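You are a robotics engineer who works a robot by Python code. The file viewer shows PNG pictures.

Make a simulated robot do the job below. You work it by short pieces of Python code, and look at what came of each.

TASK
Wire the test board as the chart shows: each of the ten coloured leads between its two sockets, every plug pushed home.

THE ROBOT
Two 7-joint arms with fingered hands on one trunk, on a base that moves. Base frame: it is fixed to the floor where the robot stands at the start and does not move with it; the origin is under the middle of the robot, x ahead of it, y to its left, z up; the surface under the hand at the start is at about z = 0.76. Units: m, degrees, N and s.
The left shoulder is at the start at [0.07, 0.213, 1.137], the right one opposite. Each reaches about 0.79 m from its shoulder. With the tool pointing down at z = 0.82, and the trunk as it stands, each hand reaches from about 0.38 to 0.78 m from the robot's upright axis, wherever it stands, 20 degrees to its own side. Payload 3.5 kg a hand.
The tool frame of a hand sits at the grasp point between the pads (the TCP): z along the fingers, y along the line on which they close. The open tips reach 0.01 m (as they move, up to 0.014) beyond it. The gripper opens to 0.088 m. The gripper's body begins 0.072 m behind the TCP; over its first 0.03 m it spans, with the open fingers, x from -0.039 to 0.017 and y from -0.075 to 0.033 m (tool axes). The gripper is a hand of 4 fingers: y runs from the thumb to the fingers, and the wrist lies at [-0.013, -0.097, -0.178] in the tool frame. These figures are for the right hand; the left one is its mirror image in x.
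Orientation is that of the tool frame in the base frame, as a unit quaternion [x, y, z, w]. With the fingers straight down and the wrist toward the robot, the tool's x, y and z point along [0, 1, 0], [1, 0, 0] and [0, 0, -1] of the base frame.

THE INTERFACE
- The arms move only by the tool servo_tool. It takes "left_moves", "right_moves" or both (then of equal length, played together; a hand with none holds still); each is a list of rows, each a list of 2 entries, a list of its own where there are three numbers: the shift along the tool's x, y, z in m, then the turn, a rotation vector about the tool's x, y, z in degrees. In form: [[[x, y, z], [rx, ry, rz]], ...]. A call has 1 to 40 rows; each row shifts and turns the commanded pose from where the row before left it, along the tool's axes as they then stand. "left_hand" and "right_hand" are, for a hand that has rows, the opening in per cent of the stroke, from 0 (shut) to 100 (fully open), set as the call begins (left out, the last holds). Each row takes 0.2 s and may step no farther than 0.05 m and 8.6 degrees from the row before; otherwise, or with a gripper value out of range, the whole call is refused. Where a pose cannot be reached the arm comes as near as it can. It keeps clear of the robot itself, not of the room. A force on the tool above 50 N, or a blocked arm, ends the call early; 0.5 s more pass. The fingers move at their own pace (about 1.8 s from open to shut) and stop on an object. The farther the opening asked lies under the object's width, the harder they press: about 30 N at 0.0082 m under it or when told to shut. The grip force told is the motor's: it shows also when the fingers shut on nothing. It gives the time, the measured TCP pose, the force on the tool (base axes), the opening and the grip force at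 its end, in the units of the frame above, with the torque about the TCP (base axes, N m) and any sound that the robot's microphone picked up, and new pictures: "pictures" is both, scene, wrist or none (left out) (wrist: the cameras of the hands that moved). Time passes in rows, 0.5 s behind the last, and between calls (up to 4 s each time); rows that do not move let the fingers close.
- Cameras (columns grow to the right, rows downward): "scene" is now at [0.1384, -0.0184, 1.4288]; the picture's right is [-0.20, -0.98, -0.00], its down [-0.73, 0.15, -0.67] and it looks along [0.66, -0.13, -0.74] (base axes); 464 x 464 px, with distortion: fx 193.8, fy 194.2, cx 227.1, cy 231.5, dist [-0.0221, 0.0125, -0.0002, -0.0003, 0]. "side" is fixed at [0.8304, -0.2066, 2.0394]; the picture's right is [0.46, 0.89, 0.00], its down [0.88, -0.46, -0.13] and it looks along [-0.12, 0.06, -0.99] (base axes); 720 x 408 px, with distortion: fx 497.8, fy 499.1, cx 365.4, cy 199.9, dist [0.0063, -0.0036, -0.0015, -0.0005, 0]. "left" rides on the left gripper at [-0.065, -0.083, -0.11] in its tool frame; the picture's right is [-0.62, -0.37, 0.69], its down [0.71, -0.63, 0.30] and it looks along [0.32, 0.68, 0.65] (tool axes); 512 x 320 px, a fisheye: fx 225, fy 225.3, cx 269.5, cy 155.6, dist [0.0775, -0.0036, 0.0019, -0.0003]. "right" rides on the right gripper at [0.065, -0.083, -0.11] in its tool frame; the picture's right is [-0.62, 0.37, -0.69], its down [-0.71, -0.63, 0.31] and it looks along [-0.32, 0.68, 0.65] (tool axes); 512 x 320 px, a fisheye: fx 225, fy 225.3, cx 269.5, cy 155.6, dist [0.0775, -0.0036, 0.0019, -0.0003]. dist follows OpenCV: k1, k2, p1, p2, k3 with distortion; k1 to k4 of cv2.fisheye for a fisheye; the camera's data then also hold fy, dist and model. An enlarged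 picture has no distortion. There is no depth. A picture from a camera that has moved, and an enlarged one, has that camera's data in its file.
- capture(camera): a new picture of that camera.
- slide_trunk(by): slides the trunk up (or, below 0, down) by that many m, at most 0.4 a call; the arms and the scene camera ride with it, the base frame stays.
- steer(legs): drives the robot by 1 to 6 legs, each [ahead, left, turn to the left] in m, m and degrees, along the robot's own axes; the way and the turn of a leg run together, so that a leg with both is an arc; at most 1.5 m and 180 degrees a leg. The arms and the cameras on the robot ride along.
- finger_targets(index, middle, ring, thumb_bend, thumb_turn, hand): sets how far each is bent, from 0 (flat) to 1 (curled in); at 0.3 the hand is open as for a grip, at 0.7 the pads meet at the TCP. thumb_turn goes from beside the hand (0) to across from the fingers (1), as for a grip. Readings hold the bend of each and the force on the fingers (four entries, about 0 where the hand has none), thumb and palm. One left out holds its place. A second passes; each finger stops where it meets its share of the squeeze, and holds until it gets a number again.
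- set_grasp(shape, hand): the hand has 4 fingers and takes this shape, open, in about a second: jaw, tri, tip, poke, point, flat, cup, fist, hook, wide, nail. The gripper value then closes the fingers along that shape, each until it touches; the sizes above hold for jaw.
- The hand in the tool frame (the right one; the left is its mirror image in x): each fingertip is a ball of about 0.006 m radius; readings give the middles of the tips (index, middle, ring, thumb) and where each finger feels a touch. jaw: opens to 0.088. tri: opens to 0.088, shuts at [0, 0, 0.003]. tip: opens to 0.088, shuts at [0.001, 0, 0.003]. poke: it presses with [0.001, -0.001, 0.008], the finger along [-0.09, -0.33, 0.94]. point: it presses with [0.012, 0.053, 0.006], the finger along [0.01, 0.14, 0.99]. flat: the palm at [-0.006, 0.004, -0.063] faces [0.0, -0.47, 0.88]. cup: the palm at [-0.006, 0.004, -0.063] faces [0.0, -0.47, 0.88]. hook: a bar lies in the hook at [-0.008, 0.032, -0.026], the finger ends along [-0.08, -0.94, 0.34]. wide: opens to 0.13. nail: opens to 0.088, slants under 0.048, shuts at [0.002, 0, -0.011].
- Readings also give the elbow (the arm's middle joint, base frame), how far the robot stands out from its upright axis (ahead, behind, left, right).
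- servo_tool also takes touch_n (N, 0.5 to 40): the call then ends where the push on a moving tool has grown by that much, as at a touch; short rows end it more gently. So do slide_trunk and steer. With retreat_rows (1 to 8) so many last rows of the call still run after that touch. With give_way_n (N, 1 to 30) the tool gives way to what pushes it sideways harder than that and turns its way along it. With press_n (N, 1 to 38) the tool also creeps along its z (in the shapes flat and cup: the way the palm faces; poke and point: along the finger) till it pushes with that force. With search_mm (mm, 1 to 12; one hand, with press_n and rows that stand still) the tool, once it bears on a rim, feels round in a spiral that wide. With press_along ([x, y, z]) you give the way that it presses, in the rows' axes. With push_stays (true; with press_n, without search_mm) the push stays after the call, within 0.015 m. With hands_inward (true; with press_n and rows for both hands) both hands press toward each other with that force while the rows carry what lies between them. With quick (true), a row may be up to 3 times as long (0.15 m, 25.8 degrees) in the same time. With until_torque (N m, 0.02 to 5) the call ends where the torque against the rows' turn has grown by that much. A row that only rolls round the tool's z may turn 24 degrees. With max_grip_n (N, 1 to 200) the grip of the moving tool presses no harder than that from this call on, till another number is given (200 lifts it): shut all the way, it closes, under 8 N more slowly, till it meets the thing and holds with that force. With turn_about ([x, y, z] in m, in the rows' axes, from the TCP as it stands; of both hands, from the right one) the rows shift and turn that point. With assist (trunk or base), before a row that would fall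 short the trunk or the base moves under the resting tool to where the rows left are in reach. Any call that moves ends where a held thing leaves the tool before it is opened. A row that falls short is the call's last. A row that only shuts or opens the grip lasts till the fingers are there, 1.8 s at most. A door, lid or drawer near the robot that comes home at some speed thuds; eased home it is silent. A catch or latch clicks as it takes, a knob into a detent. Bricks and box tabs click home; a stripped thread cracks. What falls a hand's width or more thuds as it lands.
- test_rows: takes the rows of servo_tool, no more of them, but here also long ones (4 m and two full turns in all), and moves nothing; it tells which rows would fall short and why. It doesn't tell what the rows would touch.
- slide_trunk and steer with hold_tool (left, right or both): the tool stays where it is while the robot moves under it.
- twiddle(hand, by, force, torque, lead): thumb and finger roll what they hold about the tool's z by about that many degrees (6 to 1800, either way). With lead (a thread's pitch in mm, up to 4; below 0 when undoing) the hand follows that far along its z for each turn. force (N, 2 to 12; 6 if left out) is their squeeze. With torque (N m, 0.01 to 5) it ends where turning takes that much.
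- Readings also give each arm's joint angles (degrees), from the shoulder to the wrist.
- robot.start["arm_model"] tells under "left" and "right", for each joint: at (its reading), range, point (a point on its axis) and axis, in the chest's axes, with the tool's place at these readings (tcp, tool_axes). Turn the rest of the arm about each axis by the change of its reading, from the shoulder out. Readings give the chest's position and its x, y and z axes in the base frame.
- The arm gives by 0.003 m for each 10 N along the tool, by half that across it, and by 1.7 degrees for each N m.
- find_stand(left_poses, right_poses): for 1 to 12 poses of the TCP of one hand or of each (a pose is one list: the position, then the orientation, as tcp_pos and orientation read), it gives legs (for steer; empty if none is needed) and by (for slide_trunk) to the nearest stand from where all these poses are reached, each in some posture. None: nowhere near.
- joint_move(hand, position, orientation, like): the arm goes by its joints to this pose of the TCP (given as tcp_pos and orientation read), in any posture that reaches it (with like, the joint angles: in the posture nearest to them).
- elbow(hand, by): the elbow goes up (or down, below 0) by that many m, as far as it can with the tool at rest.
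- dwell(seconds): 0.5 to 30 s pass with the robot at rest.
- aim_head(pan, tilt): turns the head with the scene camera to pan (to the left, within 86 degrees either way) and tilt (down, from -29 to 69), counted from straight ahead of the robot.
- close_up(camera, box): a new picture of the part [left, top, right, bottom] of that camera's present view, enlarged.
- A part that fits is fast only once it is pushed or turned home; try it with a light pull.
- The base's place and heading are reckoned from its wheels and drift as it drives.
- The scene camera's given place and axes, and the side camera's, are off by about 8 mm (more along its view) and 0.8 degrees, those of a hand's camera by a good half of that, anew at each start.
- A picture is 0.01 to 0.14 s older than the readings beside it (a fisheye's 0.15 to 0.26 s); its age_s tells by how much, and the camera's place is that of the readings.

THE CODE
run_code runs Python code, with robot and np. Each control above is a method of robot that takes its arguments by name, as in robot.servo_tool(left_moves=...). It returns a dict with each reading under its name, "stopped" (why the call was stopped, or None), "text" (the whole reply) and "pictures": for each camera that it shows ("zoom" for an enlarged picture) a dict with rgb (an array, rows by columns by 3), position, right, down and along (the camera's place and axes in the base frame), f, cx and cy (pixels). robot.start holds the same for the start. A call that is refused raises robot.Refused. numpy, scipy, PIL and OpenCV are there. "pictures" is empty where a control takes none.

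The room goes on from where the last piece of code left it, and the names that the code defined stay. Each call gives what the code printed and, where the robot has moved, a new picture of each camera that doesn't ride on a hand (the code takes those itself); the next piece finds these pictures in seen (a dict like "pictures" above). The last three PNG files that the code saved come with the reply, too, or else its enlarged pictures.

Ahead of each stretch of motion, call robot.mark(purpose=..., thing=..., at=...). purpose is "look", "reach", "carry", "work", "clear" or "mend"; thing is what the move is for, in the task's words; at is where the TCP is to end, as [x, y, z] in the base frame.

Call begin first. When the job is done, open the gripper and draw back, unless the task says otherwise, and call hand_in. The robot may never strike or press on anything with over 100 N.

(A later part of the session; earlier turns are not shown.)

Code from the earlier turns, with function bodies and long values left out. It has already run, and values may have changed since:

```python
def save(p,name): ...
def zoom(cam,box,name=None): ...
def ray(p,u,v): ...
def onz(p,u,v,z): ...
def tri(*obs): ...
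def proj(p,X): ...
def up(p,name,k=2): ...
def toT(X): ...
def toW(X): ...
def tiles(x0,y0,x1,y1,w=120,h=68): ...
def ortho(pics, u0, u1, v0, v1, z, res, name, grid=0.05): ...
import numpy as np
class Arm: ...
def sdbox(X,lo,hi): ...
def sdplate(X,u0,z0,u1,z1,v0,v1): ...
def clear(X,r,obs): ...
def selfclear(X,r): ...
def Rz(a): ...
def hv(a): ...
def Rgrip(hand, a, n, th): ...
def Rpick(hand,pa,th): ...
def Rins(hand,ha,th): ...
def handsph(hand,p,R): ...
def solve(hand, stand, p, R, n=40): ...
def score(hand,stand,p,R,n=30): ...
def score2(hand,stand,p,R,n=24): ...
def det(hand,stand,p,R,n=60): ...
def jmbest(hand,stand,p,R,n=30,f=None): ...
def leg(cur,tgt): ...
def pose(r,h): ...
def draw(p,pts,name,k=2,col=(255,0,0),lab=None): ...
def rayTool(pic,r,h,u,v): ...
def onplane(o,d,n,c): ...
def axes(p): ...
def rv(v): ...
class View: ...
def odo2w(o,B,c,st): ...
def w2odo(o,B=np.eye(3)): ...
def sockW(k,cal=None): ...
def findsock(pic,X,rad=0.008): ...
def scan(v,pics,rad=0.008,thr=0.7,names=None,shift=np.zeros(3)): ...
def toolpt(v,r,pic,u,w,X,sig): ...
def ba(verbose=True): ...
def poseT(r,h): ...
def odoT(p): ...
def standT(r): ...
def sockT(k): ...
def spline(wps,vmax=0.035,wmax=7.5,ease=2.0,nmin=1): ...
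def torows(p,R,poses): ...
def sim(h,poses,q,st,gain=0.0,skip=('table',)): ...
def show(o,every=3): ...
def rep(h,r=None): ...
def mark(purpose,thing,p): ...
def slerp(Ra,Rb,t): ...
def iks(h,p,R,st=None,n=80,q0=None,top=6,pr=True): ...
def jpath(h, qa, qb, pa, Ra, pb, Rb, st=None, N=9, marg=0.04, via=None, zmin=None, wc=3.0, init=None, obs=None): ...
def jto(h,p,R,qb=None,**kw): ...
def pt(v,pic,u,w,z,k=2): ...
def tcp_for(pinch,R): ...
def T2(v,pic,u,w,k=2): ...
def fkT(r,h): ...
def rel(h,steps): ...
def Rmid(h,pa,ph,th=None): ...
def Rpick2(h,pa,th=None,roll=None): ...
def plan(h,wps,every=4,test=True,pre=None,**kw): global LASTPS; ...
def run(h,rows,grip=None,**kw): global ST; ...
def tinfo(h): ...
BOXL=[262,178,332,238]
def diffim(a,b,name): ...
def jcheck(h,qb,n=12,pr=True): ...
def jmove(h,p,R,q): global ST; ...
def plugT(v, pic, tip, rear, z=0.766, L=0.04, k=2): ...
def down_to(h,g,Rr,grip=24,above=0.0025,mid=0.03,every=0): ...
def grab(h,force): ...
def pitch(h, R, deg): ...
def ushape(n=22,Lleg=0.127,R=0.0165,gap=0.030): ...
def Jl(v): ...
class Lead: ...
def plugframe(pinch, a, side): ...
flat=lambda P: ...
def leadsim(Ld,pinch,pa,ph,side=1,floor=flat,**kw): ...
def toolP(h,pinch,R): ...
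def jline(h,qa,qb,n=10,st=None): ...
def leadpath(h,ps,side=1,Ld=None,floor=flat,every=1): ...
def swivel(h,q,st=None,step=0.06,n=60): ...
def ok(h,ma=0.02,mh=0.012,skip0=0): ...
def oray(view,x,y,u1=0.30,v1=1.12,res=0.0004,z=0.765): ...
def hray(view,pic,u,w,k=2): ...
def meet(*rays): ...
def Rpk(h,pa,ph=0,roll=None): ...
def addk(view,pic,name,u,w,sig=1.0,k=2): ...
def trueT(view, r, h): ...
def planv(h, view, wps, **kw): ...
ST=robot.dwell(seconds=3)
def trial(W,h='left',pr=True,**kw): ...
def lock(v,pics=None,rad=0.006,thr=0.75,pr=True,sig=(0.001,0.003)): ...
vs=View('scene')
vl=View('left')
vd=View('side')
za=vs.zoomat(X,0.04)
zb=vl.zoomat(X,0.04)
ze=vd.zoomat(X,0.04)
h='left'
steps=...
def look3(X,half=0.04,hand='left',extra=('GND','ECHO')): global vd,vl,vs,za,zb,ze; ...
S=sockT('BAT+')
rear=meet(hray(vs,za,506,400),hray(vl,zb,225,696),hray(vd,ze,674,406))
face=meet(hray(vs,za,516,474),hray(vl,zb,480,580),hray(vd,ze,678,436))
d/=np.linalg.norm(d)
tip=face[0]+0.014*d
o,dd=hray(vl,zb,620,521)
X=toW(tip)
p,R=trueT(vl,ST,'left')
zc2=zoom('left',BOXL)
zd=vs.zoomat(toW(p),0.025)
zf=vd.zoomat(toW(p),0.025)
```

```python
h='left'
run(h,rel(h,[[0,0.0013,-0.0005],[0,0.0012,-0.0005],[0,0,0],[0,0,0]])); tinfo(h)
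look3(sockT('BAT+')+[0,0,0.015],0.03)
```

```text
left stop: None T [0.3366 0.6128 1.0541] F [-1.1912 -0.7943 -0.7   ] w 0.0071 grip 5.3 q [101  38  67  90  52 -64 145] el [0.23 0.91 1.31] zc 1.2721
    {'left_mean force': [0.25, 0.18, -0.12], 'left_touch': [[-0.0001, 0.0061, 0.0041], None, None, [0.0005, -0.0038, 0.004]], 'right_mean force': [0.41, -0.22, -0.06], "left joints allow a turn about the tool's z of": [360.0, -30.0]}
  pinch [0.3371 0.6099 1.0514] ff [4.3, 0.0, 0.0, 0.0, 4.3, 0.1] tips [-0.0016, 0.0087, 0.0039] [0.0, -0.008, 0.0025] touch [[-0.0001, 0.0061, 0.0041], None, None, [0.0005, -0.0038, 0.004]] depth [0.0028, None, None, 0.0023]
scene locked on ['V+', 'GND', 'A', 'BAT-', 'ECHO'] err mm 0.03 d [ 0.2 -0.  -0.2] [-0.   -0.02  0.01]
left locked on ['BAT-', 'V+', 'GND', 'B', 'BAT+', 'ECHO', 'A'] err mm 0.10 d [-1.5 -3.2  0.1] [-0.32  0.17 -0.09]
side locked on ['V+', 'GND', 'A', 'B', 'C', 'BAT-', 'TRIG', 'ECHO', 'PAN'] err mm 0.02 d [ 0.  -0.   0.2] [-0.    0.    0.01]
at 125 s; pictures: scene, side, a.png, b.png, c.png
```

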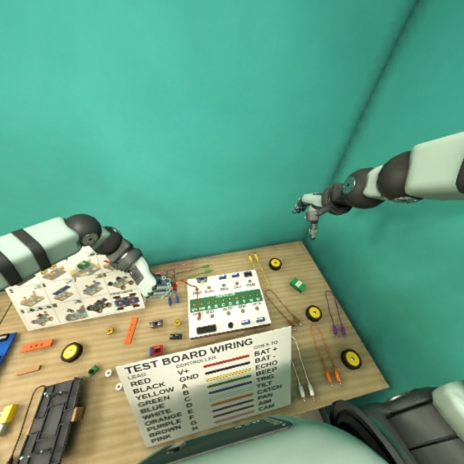

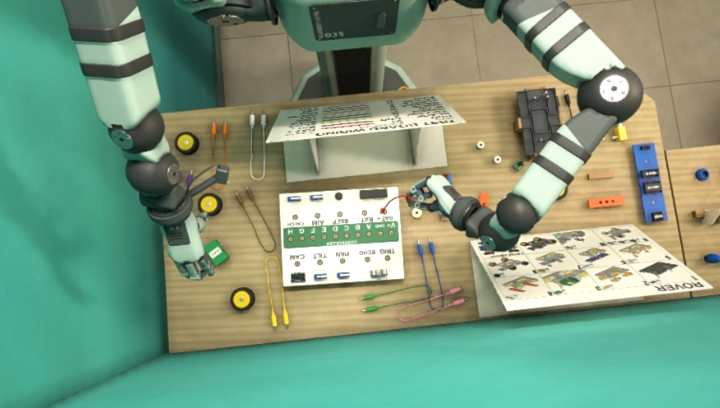

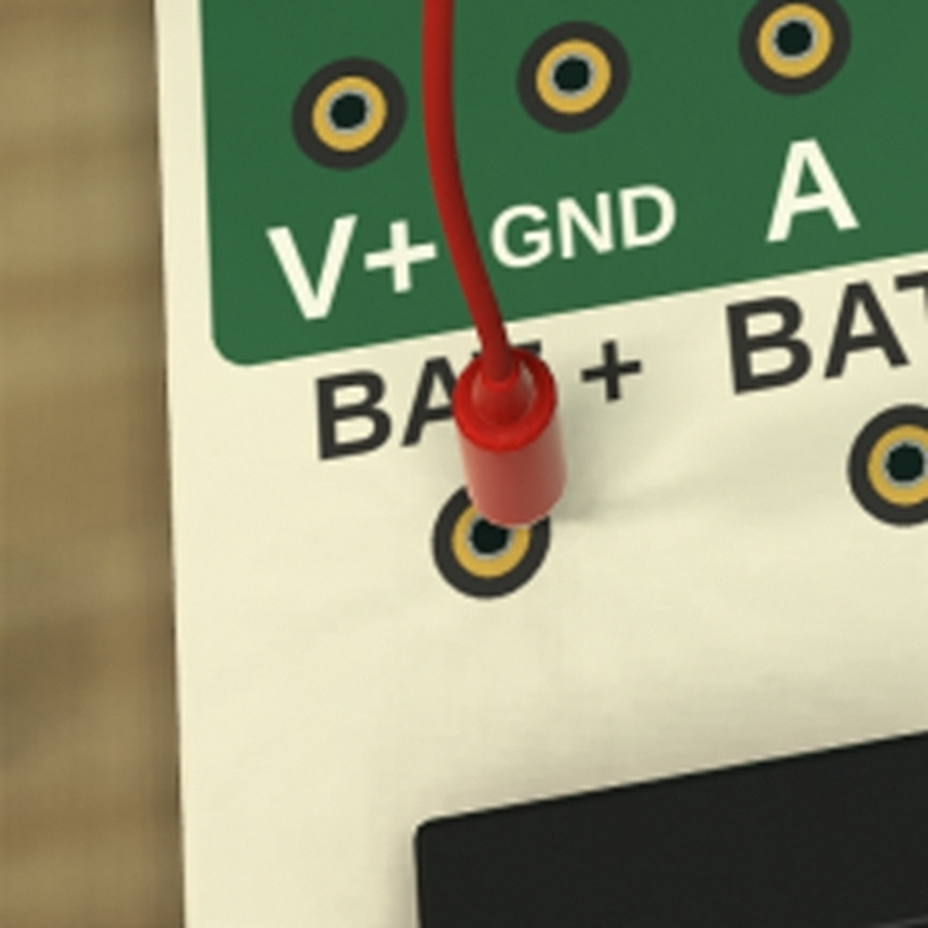

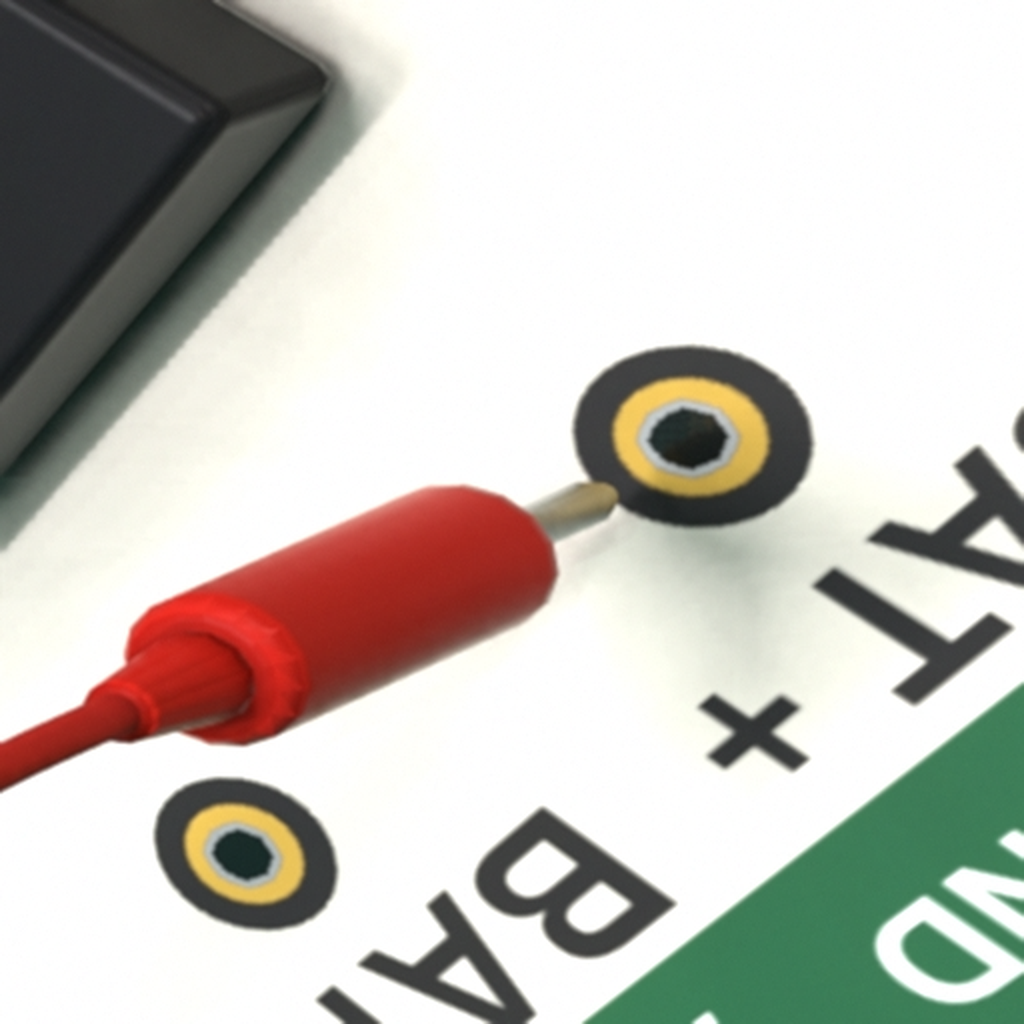

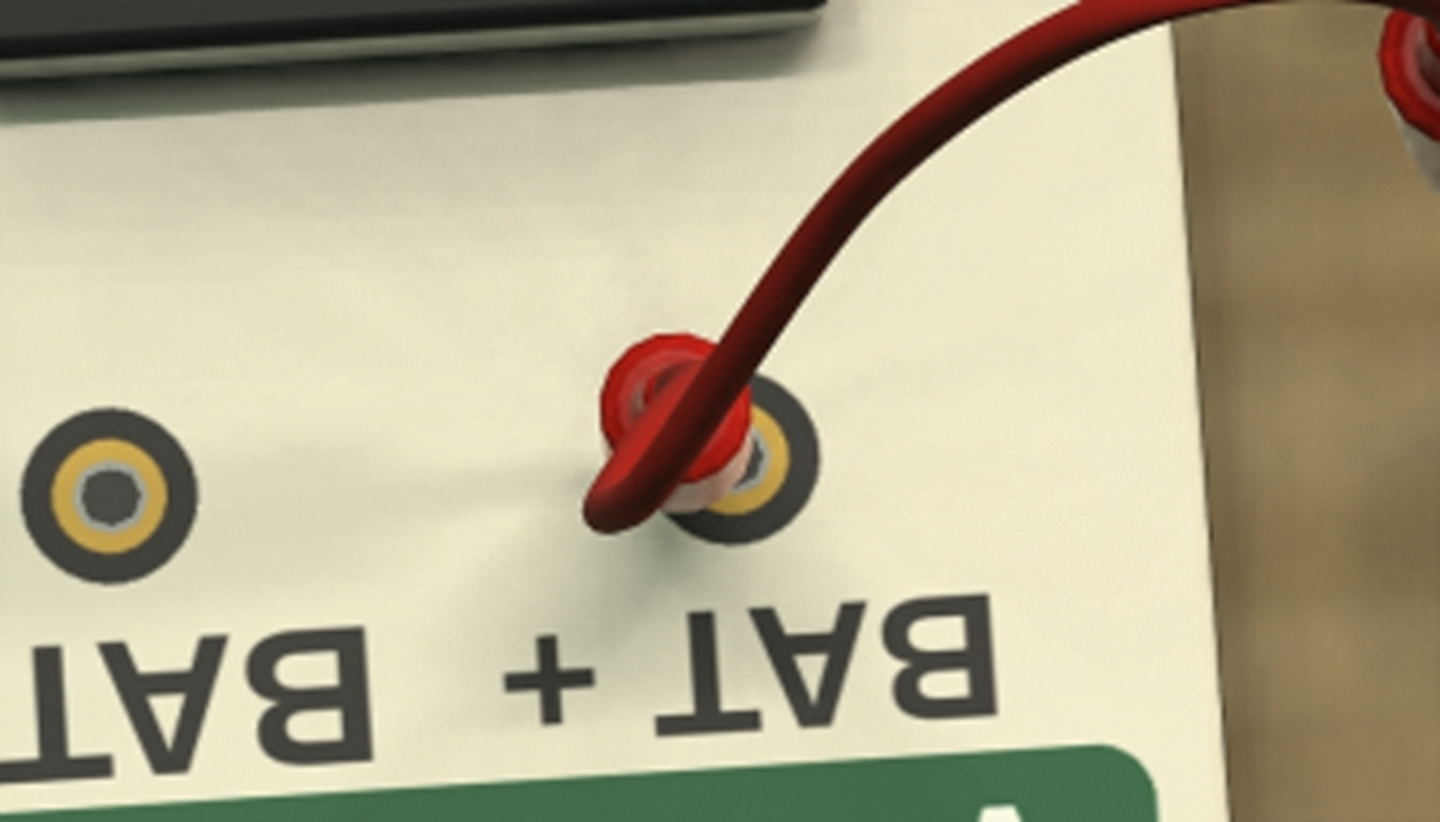

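```python
h='left'
print('on plane',pt(vl,zb,612,495,0.7995)-sockT('BAT+'),trueT(vl,ST,h)[0])
run(h,rel(h,[[0,0.0015,0.0005],[0,0.002,0.0005],[0,0.0015,0],[0,0,0]])); tinfo(h)
look3(sockT('BAT+')+[0,0,0.015],0.03); print(trueT(vl,ST,h)[0])
```

```text
on plane [-0.0009 -0.0064  0.0004] [0.3362 0.6092 1.0551]
left stop: None T [0.3347 0.6203 1.0535] F [-0.4262  0.2615  0.5   ] w 0.0072 grip 5.5 q [102  38  66  91  52 -64 144] el [0.23 0.91 1.31] zc 1.2721
    {'left_touch': [[0.0004, 0.0049, 0.0038], None, None, [0.0011, -0.005, 0.0039]], "left joints allow a turn about the tool's z of": [360.0, -30.0]}
  pinch [0.3352 0.6174 1.0508] ff [4.4, 0.1, 0.1, 0.0, 4.9, 0.1] tips [-0.0016, 0.0087, 0.0039] [0.0, -0.008, 0.0025] touch [[0.0004, 0.0049, 0.0038], None, None, [0.0011, -0.005, 0.0039]] depth [0.0023, None, None, 0.0018]
scene locked on ['GND', 'V+', 'A', 'BAT-', 'ECHO'] err mm 0.03 d [ 0.2 -0.  -0.2] [-0.01 -0.02  0.  ]
left locked on ['BAT-', 'V+', 'GND', 'A', 'C', 'BAT+', 'ECHO', 'B', 'PAN'] err mm 0.09 d [-1.6 -3.6 -0.2] [-0.23  0.17 -0.14]
side locked on ['V+', 'GND', 'A', 'B', 'C', 'BAT-', 'TRIG', 'ECHO', 'PAN'] err mm 0.02 d [ 0.  -0.   0.2] [-0.    0.    0.01]
[0.3341 0.6164 1.0541]
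at 126 s; pictures: scene, side, a.png, b.png, c.png
```

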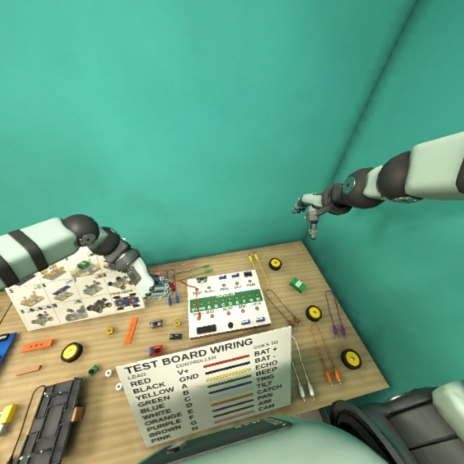

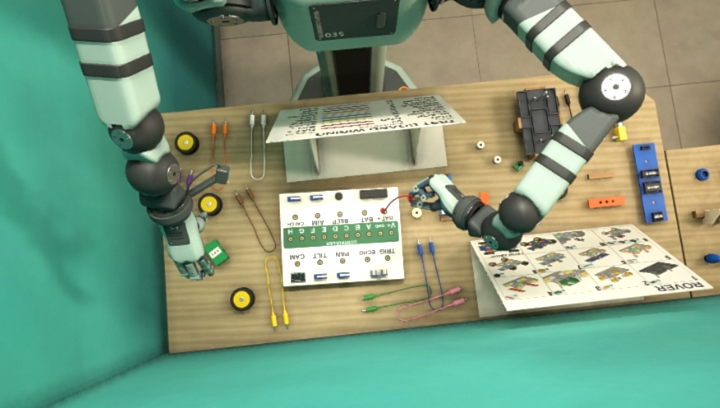

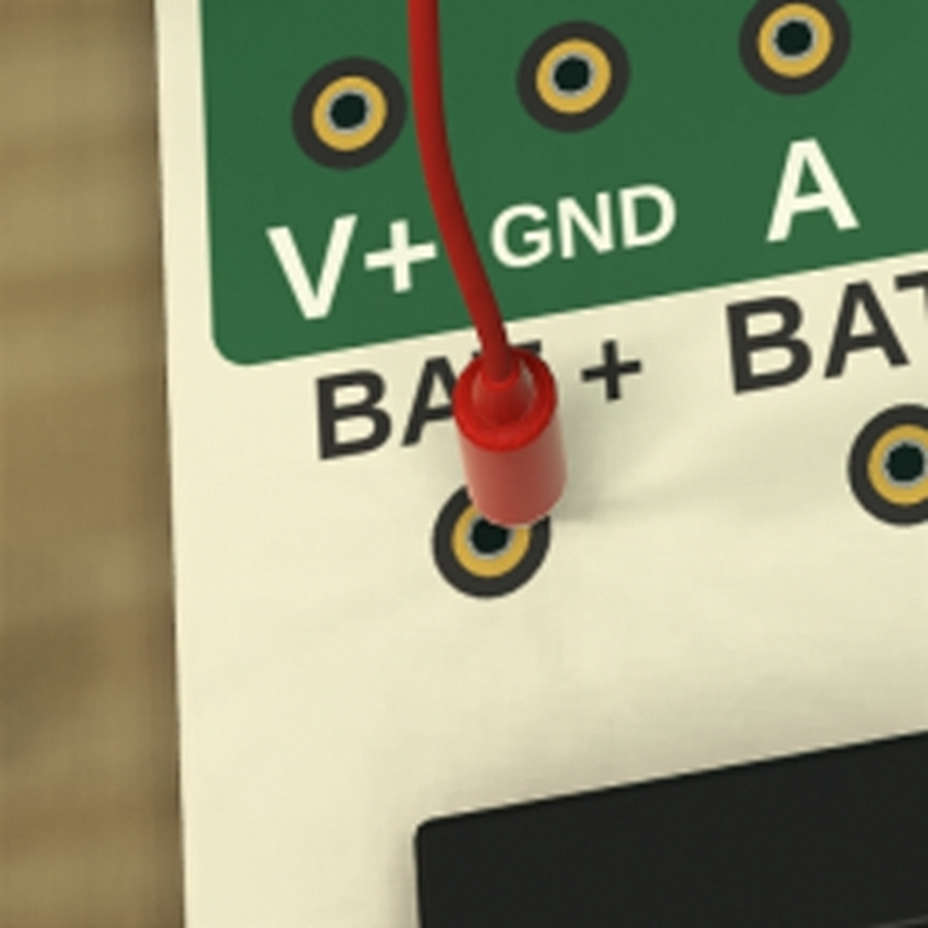

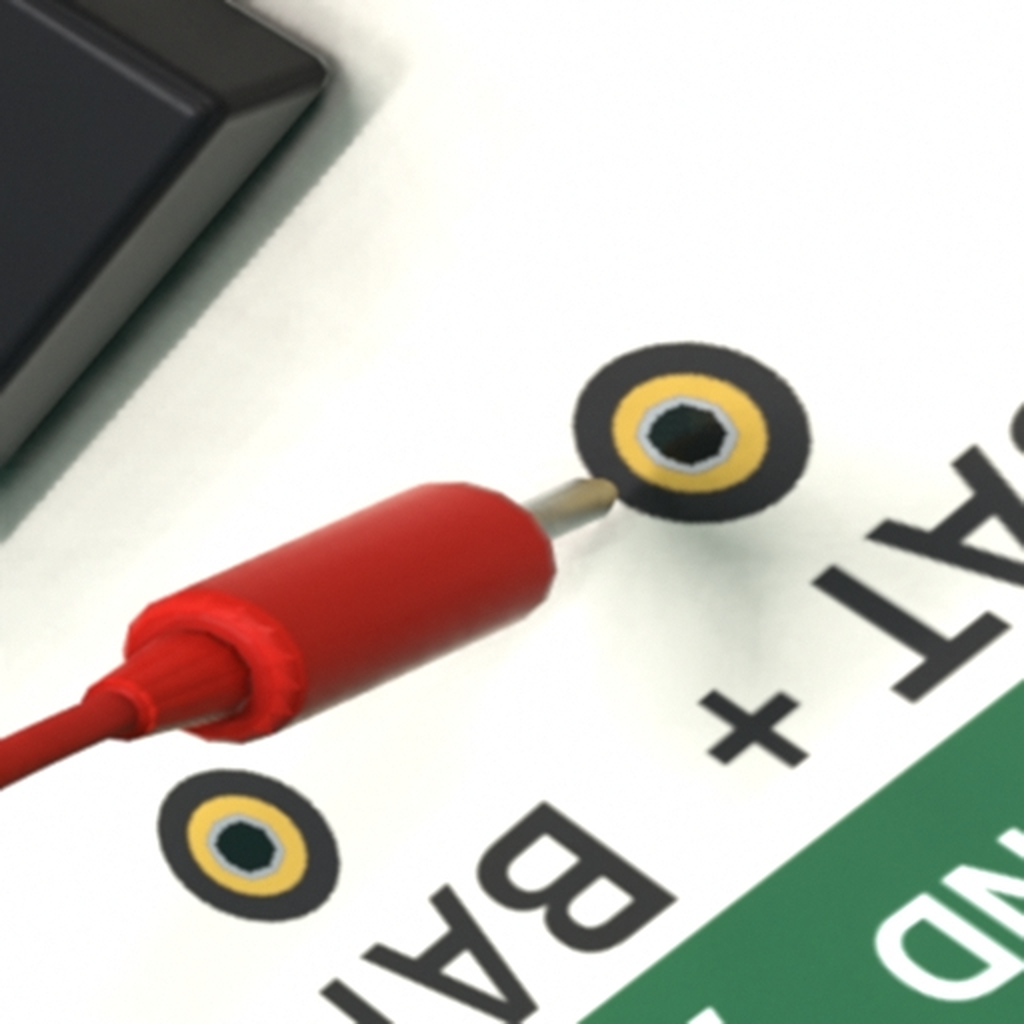

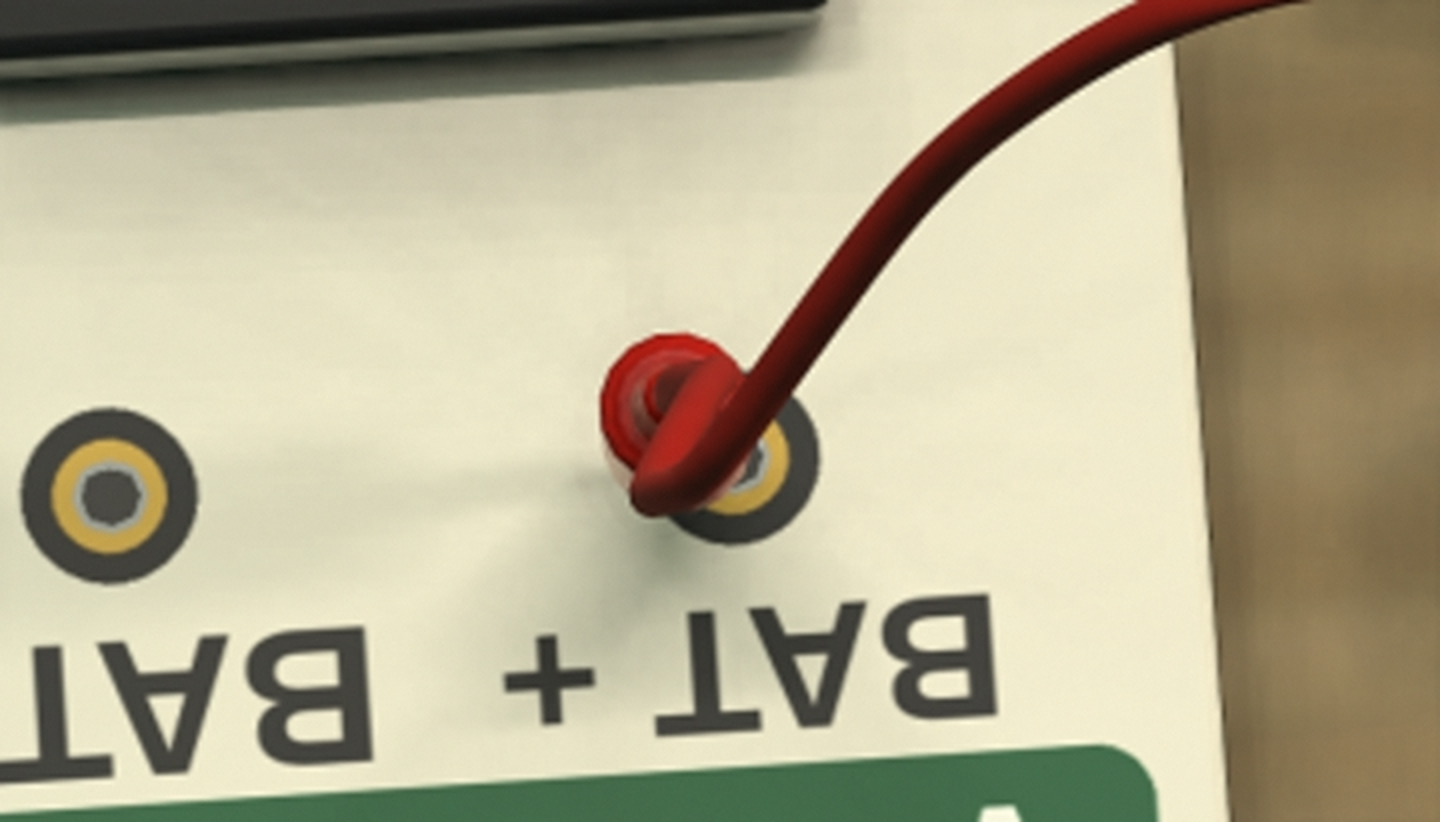

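```python
h='left'
steps=[[0.0002,-0.003,0.002],[0.0002,-0.003,0.002]]+[[0,0,-0.0013]]*7+[[0,0,-0.003]]*3
p,R=poseT(ST,h); mark('carry','red lead, hanging plug into BAT+',p+np.sum(steps,0))
run(h,rel(h,steps)); tinfo(h)
look3(sockT('BAT+')+[0,0,0.015],0.03); print(trueT(vl,ST,h)[0])
```

```text
left stop: None T [0.3377 0.6124 1.0385] F [-0.8349  0.2072  0.3   ] w 0.0072 grip 5.7 q [ 99  37  66  89  51 -63 144] el [0.23 0.9  1.3 ] zc 1.2721
    {'left_touch': [[-0.0004, 0.0046, 0.0041], None, None, [0.0002, -0.0045, 0.0035]], "left joints allow a turn about the tool's z of": [160.0, -40.0]}
  pinch [0.3382 0.6094 1.0358] ff [4.3, 0.1, 0.0, 0.1, 4.8, 0.0] tips [-0.0016, 0.0087, 0.0039] [0.0, -0.008, 0.0025] touch [[-0.0004, 0.0046, 0.0041], None, None, [0.0002, -0.0045, 0.0035]] depth [0.0031, None, None, 0.0022]
scene locked on ['GND', 'V+', 'A', 'BAT-', 'TRIG', 'ECHO'] err mm 0.03 d [ 0.3 -0.  -0.3] [-0.01 -0.01  0.01]
left locked on ['BAT-', 'V+', 'GND', 'B', 'C', 'BAT+', 'A', 'ECHO', 'PAN'] err mm 0.09 d [-1.4 -2.1  0.7] [-0.21  0.25 -0.12]
side locked on ['V+', 'GND', 'A', 'B', 'C', 'BAT-', 'TRIG', 'ECHO', 'PAN'] err mm 0.03 d [ 0.  -0.   0.2] [-0.    0.    0.01]
[0.3369 0.6099 1.0401]
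at 129 s; pictures: scene, side, a.png, b.png, c.png
```

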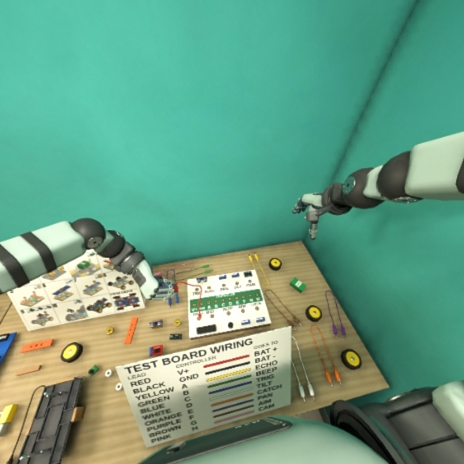

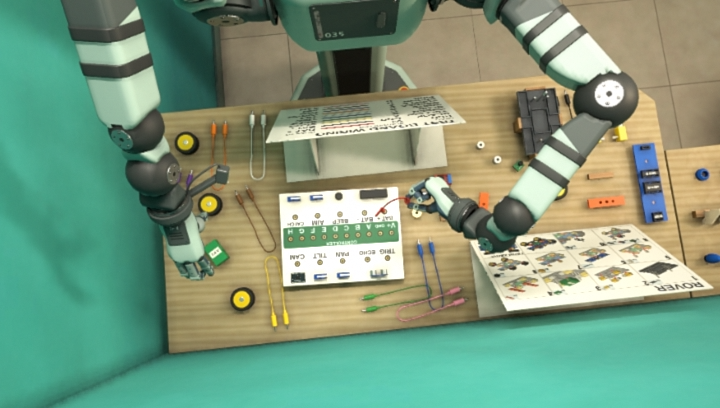

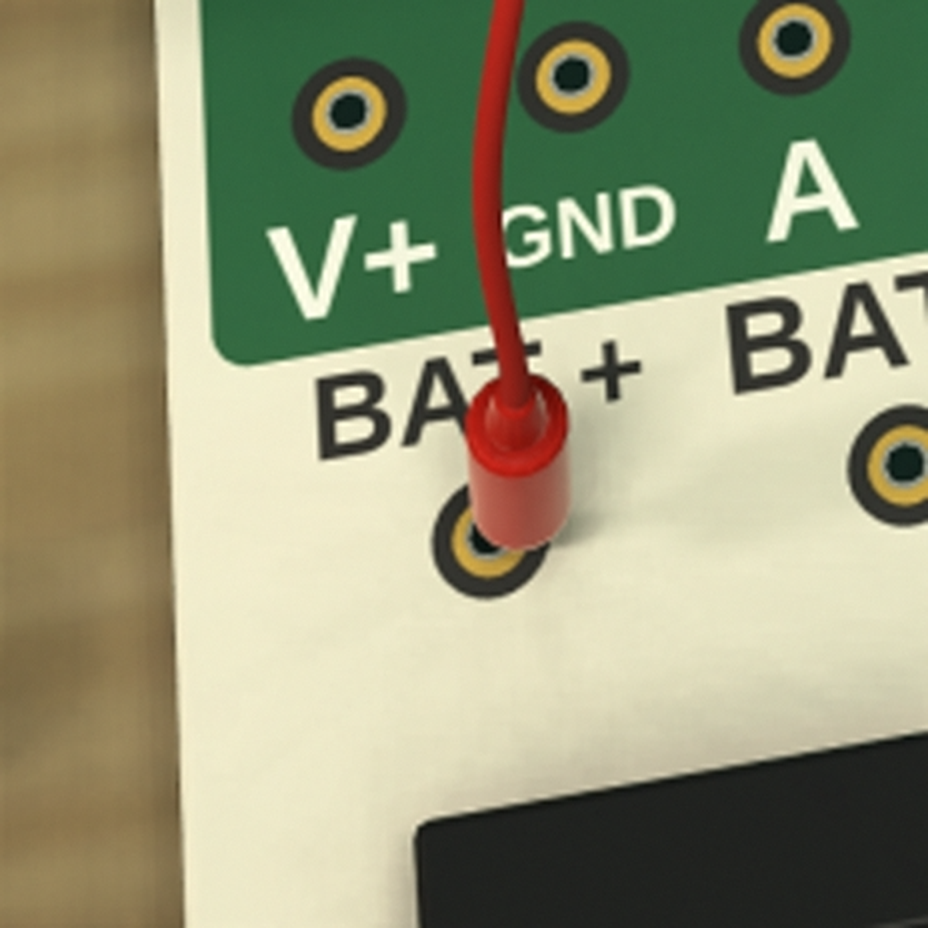

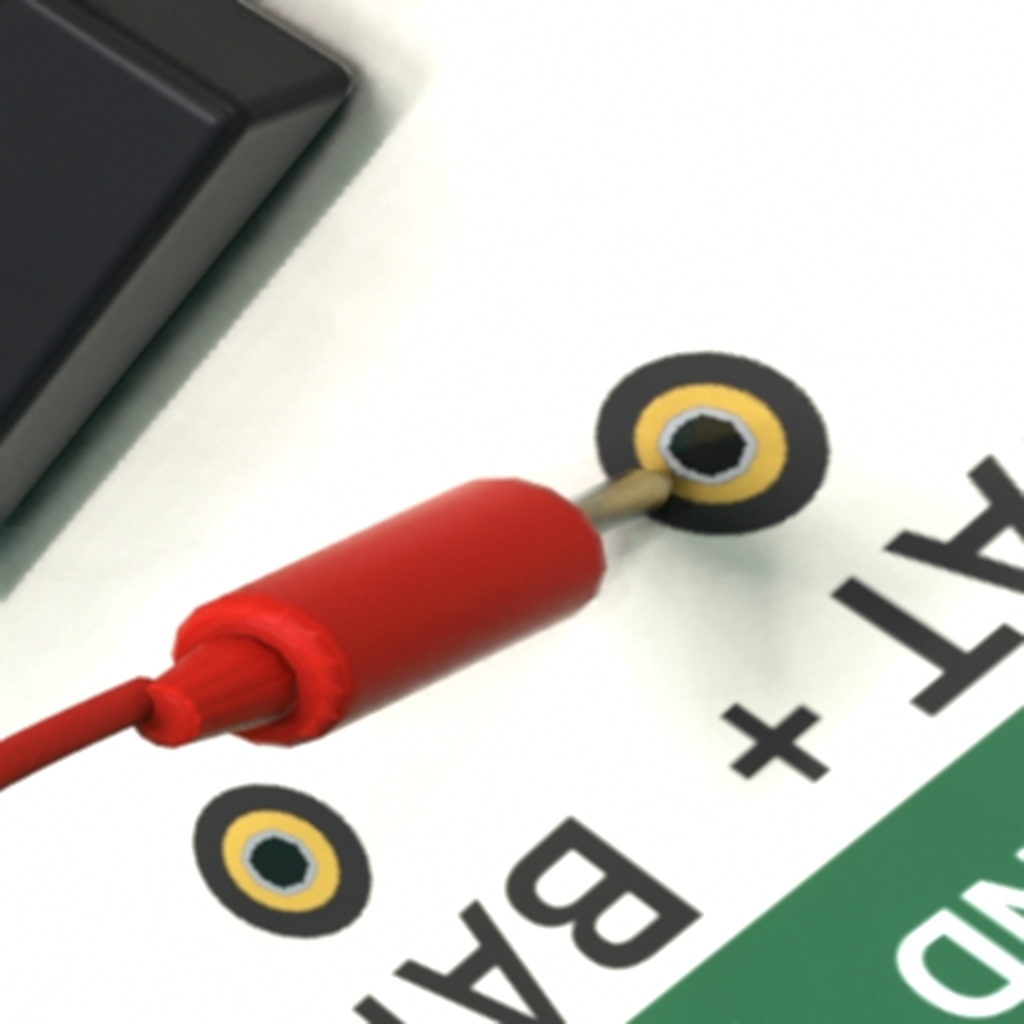

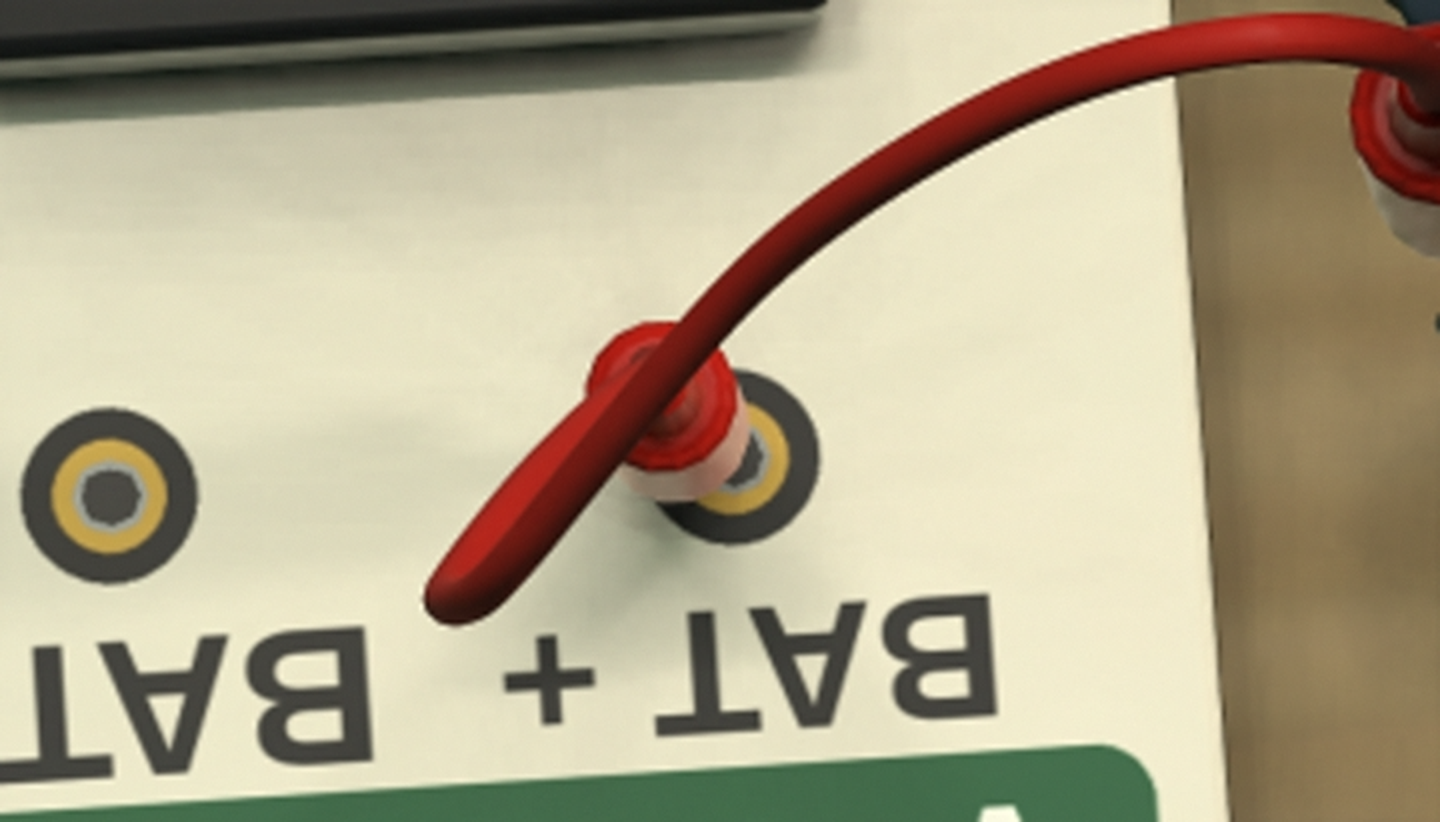

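```python
h='left'
R2=Rins(h,283,50); W=[toolP(h,(0.366,0.598,0.93),R2)]
rows=plan(h,W,every=4,vmax=0.016,wmax=4,ease=2)
if ok(h):
    mark('carry','red plug to V+',W[-1][0]); run(h,rows); tinfo(h)
    look3(sockT('BAT+')+[0.02,0,0.07],0.10)
```

```text
0 [0.339 0.612 1.035] [ 99  36  65  87  51 -64 143] err 0.000 arm 0.161 rover hand 0.121 chart self 0.12 el [0.24 0.89 1.3 ]
 4 [0.351 0.607 0.986] [ 91  35  65  82  46 -60 142] err 0.000 arm 0.126 rover hand 0.101 rover self 0.12 el [0.24 0.89 1.27]
 8 [0.364 0.601 0.936] [ 84  32  66  75  41 -59 141] err 0.000 arm 0.098 rover hand 0.074 rover self 0.12 el [0.25 0.88 1.23]
 9 [0.365 0.601 0.933] [ 83  32  66  74  41 -59 141] err 0.000 arm 0.097 rover hand 0.072 rover self 0.12 el [0.25 0.88 1.23]
gain 0.0 arm 0.097 rover @9 hand 0.072 rover @9 maxerr 0.000 end q [ 83  32  66  74  41 -59 141]
gain 0.02 arm 0.097 rover @9 hand 0.072 rover @9 maxerr 0.000 end q [ 83  32  67  74  42 -58 140]
10 rows: every row is in reach
left stop: None T [0.3619 0.6028 0.932 ] F [ 0.7207 -1.0053  0.    ] w 0.0073 grip 6.1 q [ 83  33  66  77  41 -57 142] el [0.24 0.89 1.23] zc 1.2721
    {'left_touch': [[0.0, 0.0048, 0.0032], None, None, [0.0006, -0.0052, 0.0042]], "left joints allow a turn about the tool's z of": [360.0, -60.0]}
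  pinch [0.3629 0.5999 0.9294] ff [4.3, 0.1, 0.0, 0.1, 4.6, 0.0] tips [-0.001, 0.0083, 0.0024] [0.0, -0.008, 0.0025] touch [[0.0, 0.0048, 0.0032], None, None, [0.0006, -0.0052, 0.0042]] depth [0.0021, None, None, 0.0023]
scene locked on ['V+', 'GND', 'A', 'B', 'BAT+', 'BAT-', 'TRIG', 'ECHO'] err mm 0.03 d [ 0.1 -0.  -0.1] [-0.01 -0.    0.01]
left locked on ['BAT+', 'V+', 'GND', 'A', 'B', 'C', 'ECHO', 'TRIG'] err mm 0.08 d [-2.3 -2.6  0.7] [-0.18  0.21 -0.16]
side locked on ['V+', 'GND', 'A', 'B', 'C', 'D', 'E', 'BAT+', 'BEEP', 'AIM', 'BAT-', 'TRIG', 'ECHO', 'PAN'] err mm 0.11 d [ 0.  -0.   0.1] [-0.    0.    0.01]
at 131 s; pictures: scene, side, a.png, b.png, c.png
```

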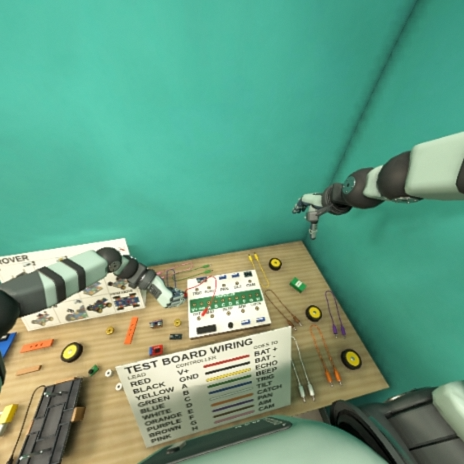

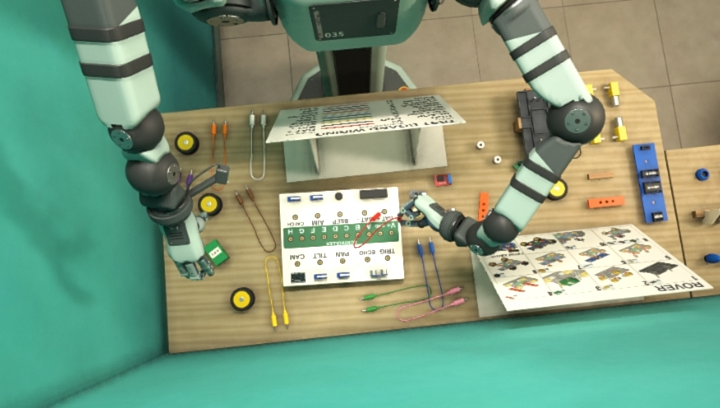

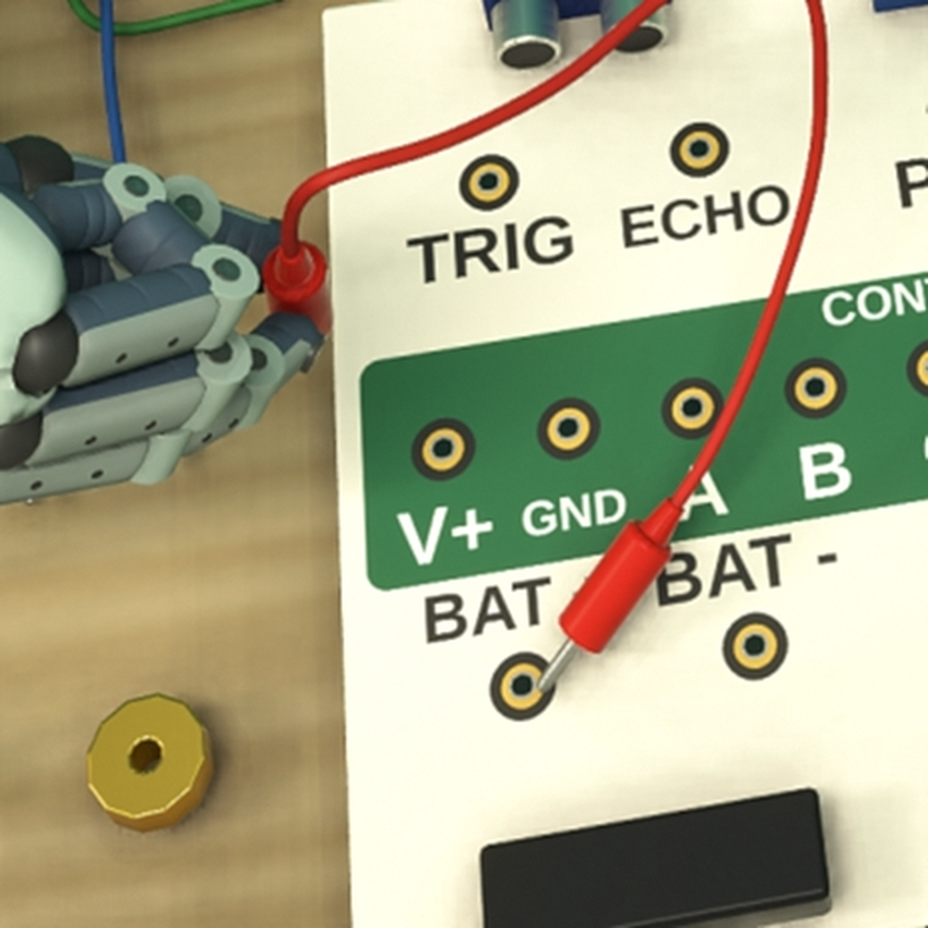

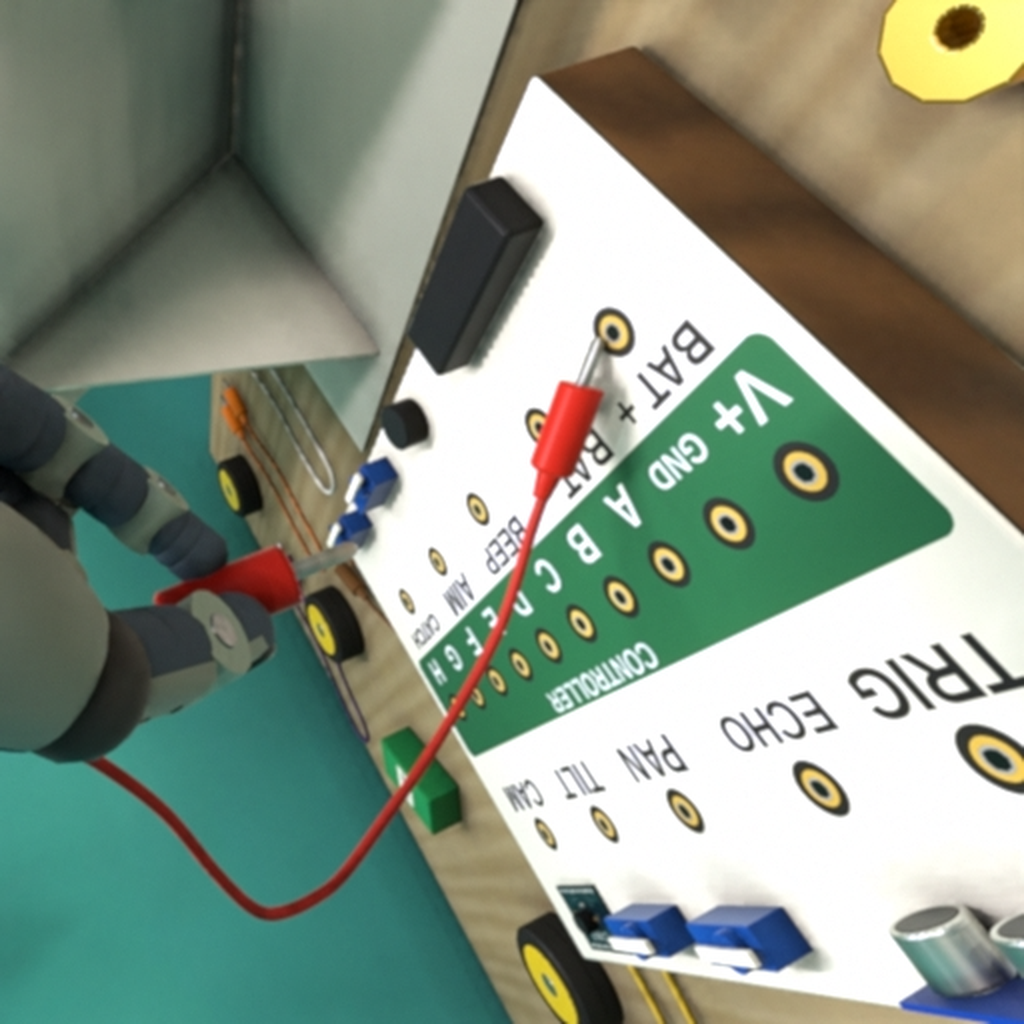

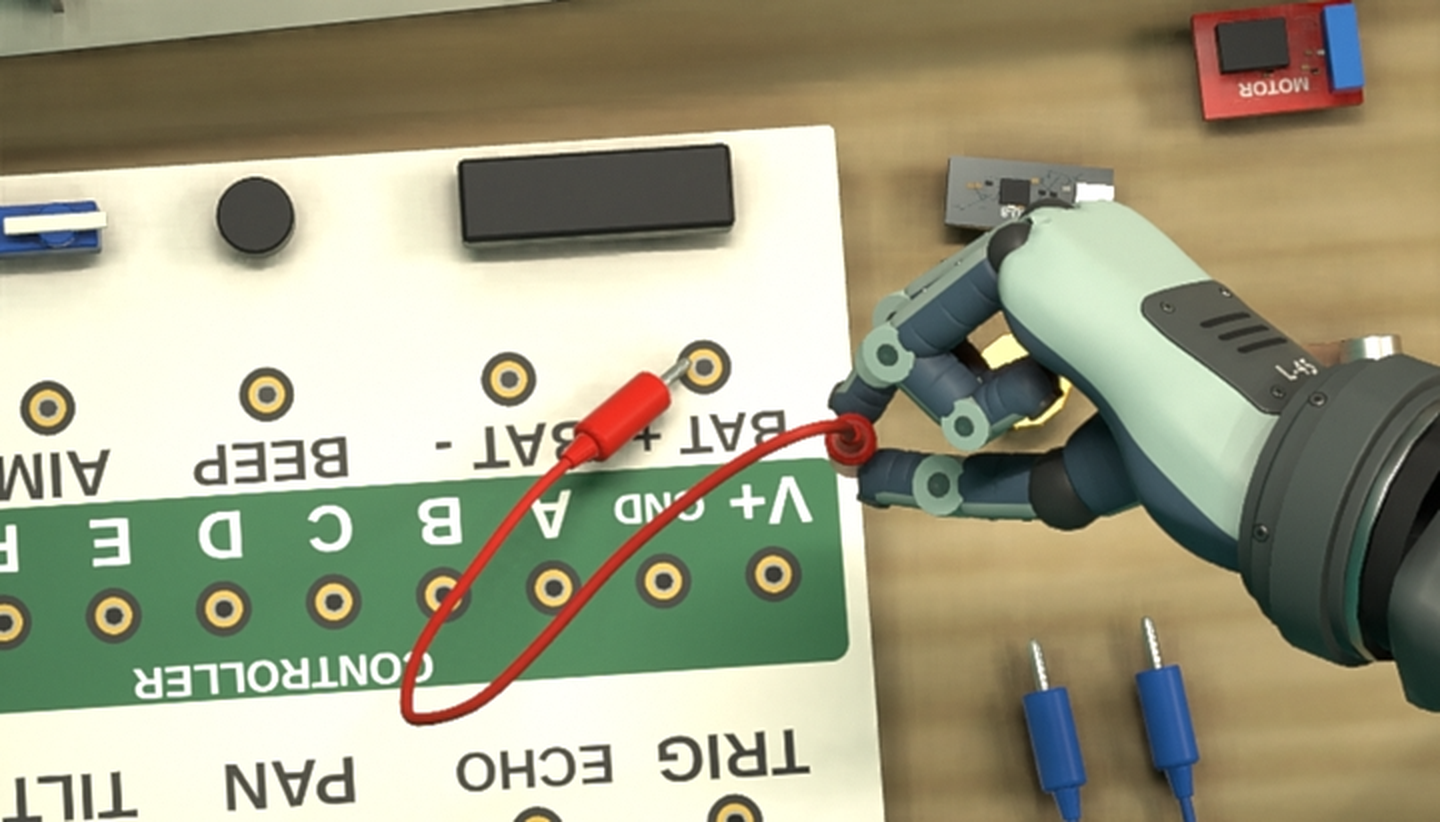

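```python
p,R=trueT(vl,ST,'left')
zc2=zoom('left',BOXL); zd=vs.zoomat(toW(p),0.025); zf=vd.zoomat(toW(p),0.025)
up(zc2,'a.png',2); up(zd,'b.png',2); up(zf,'c.png',2)
```

```text
at 131 s; pictures: a.png, b.png, c.png
```

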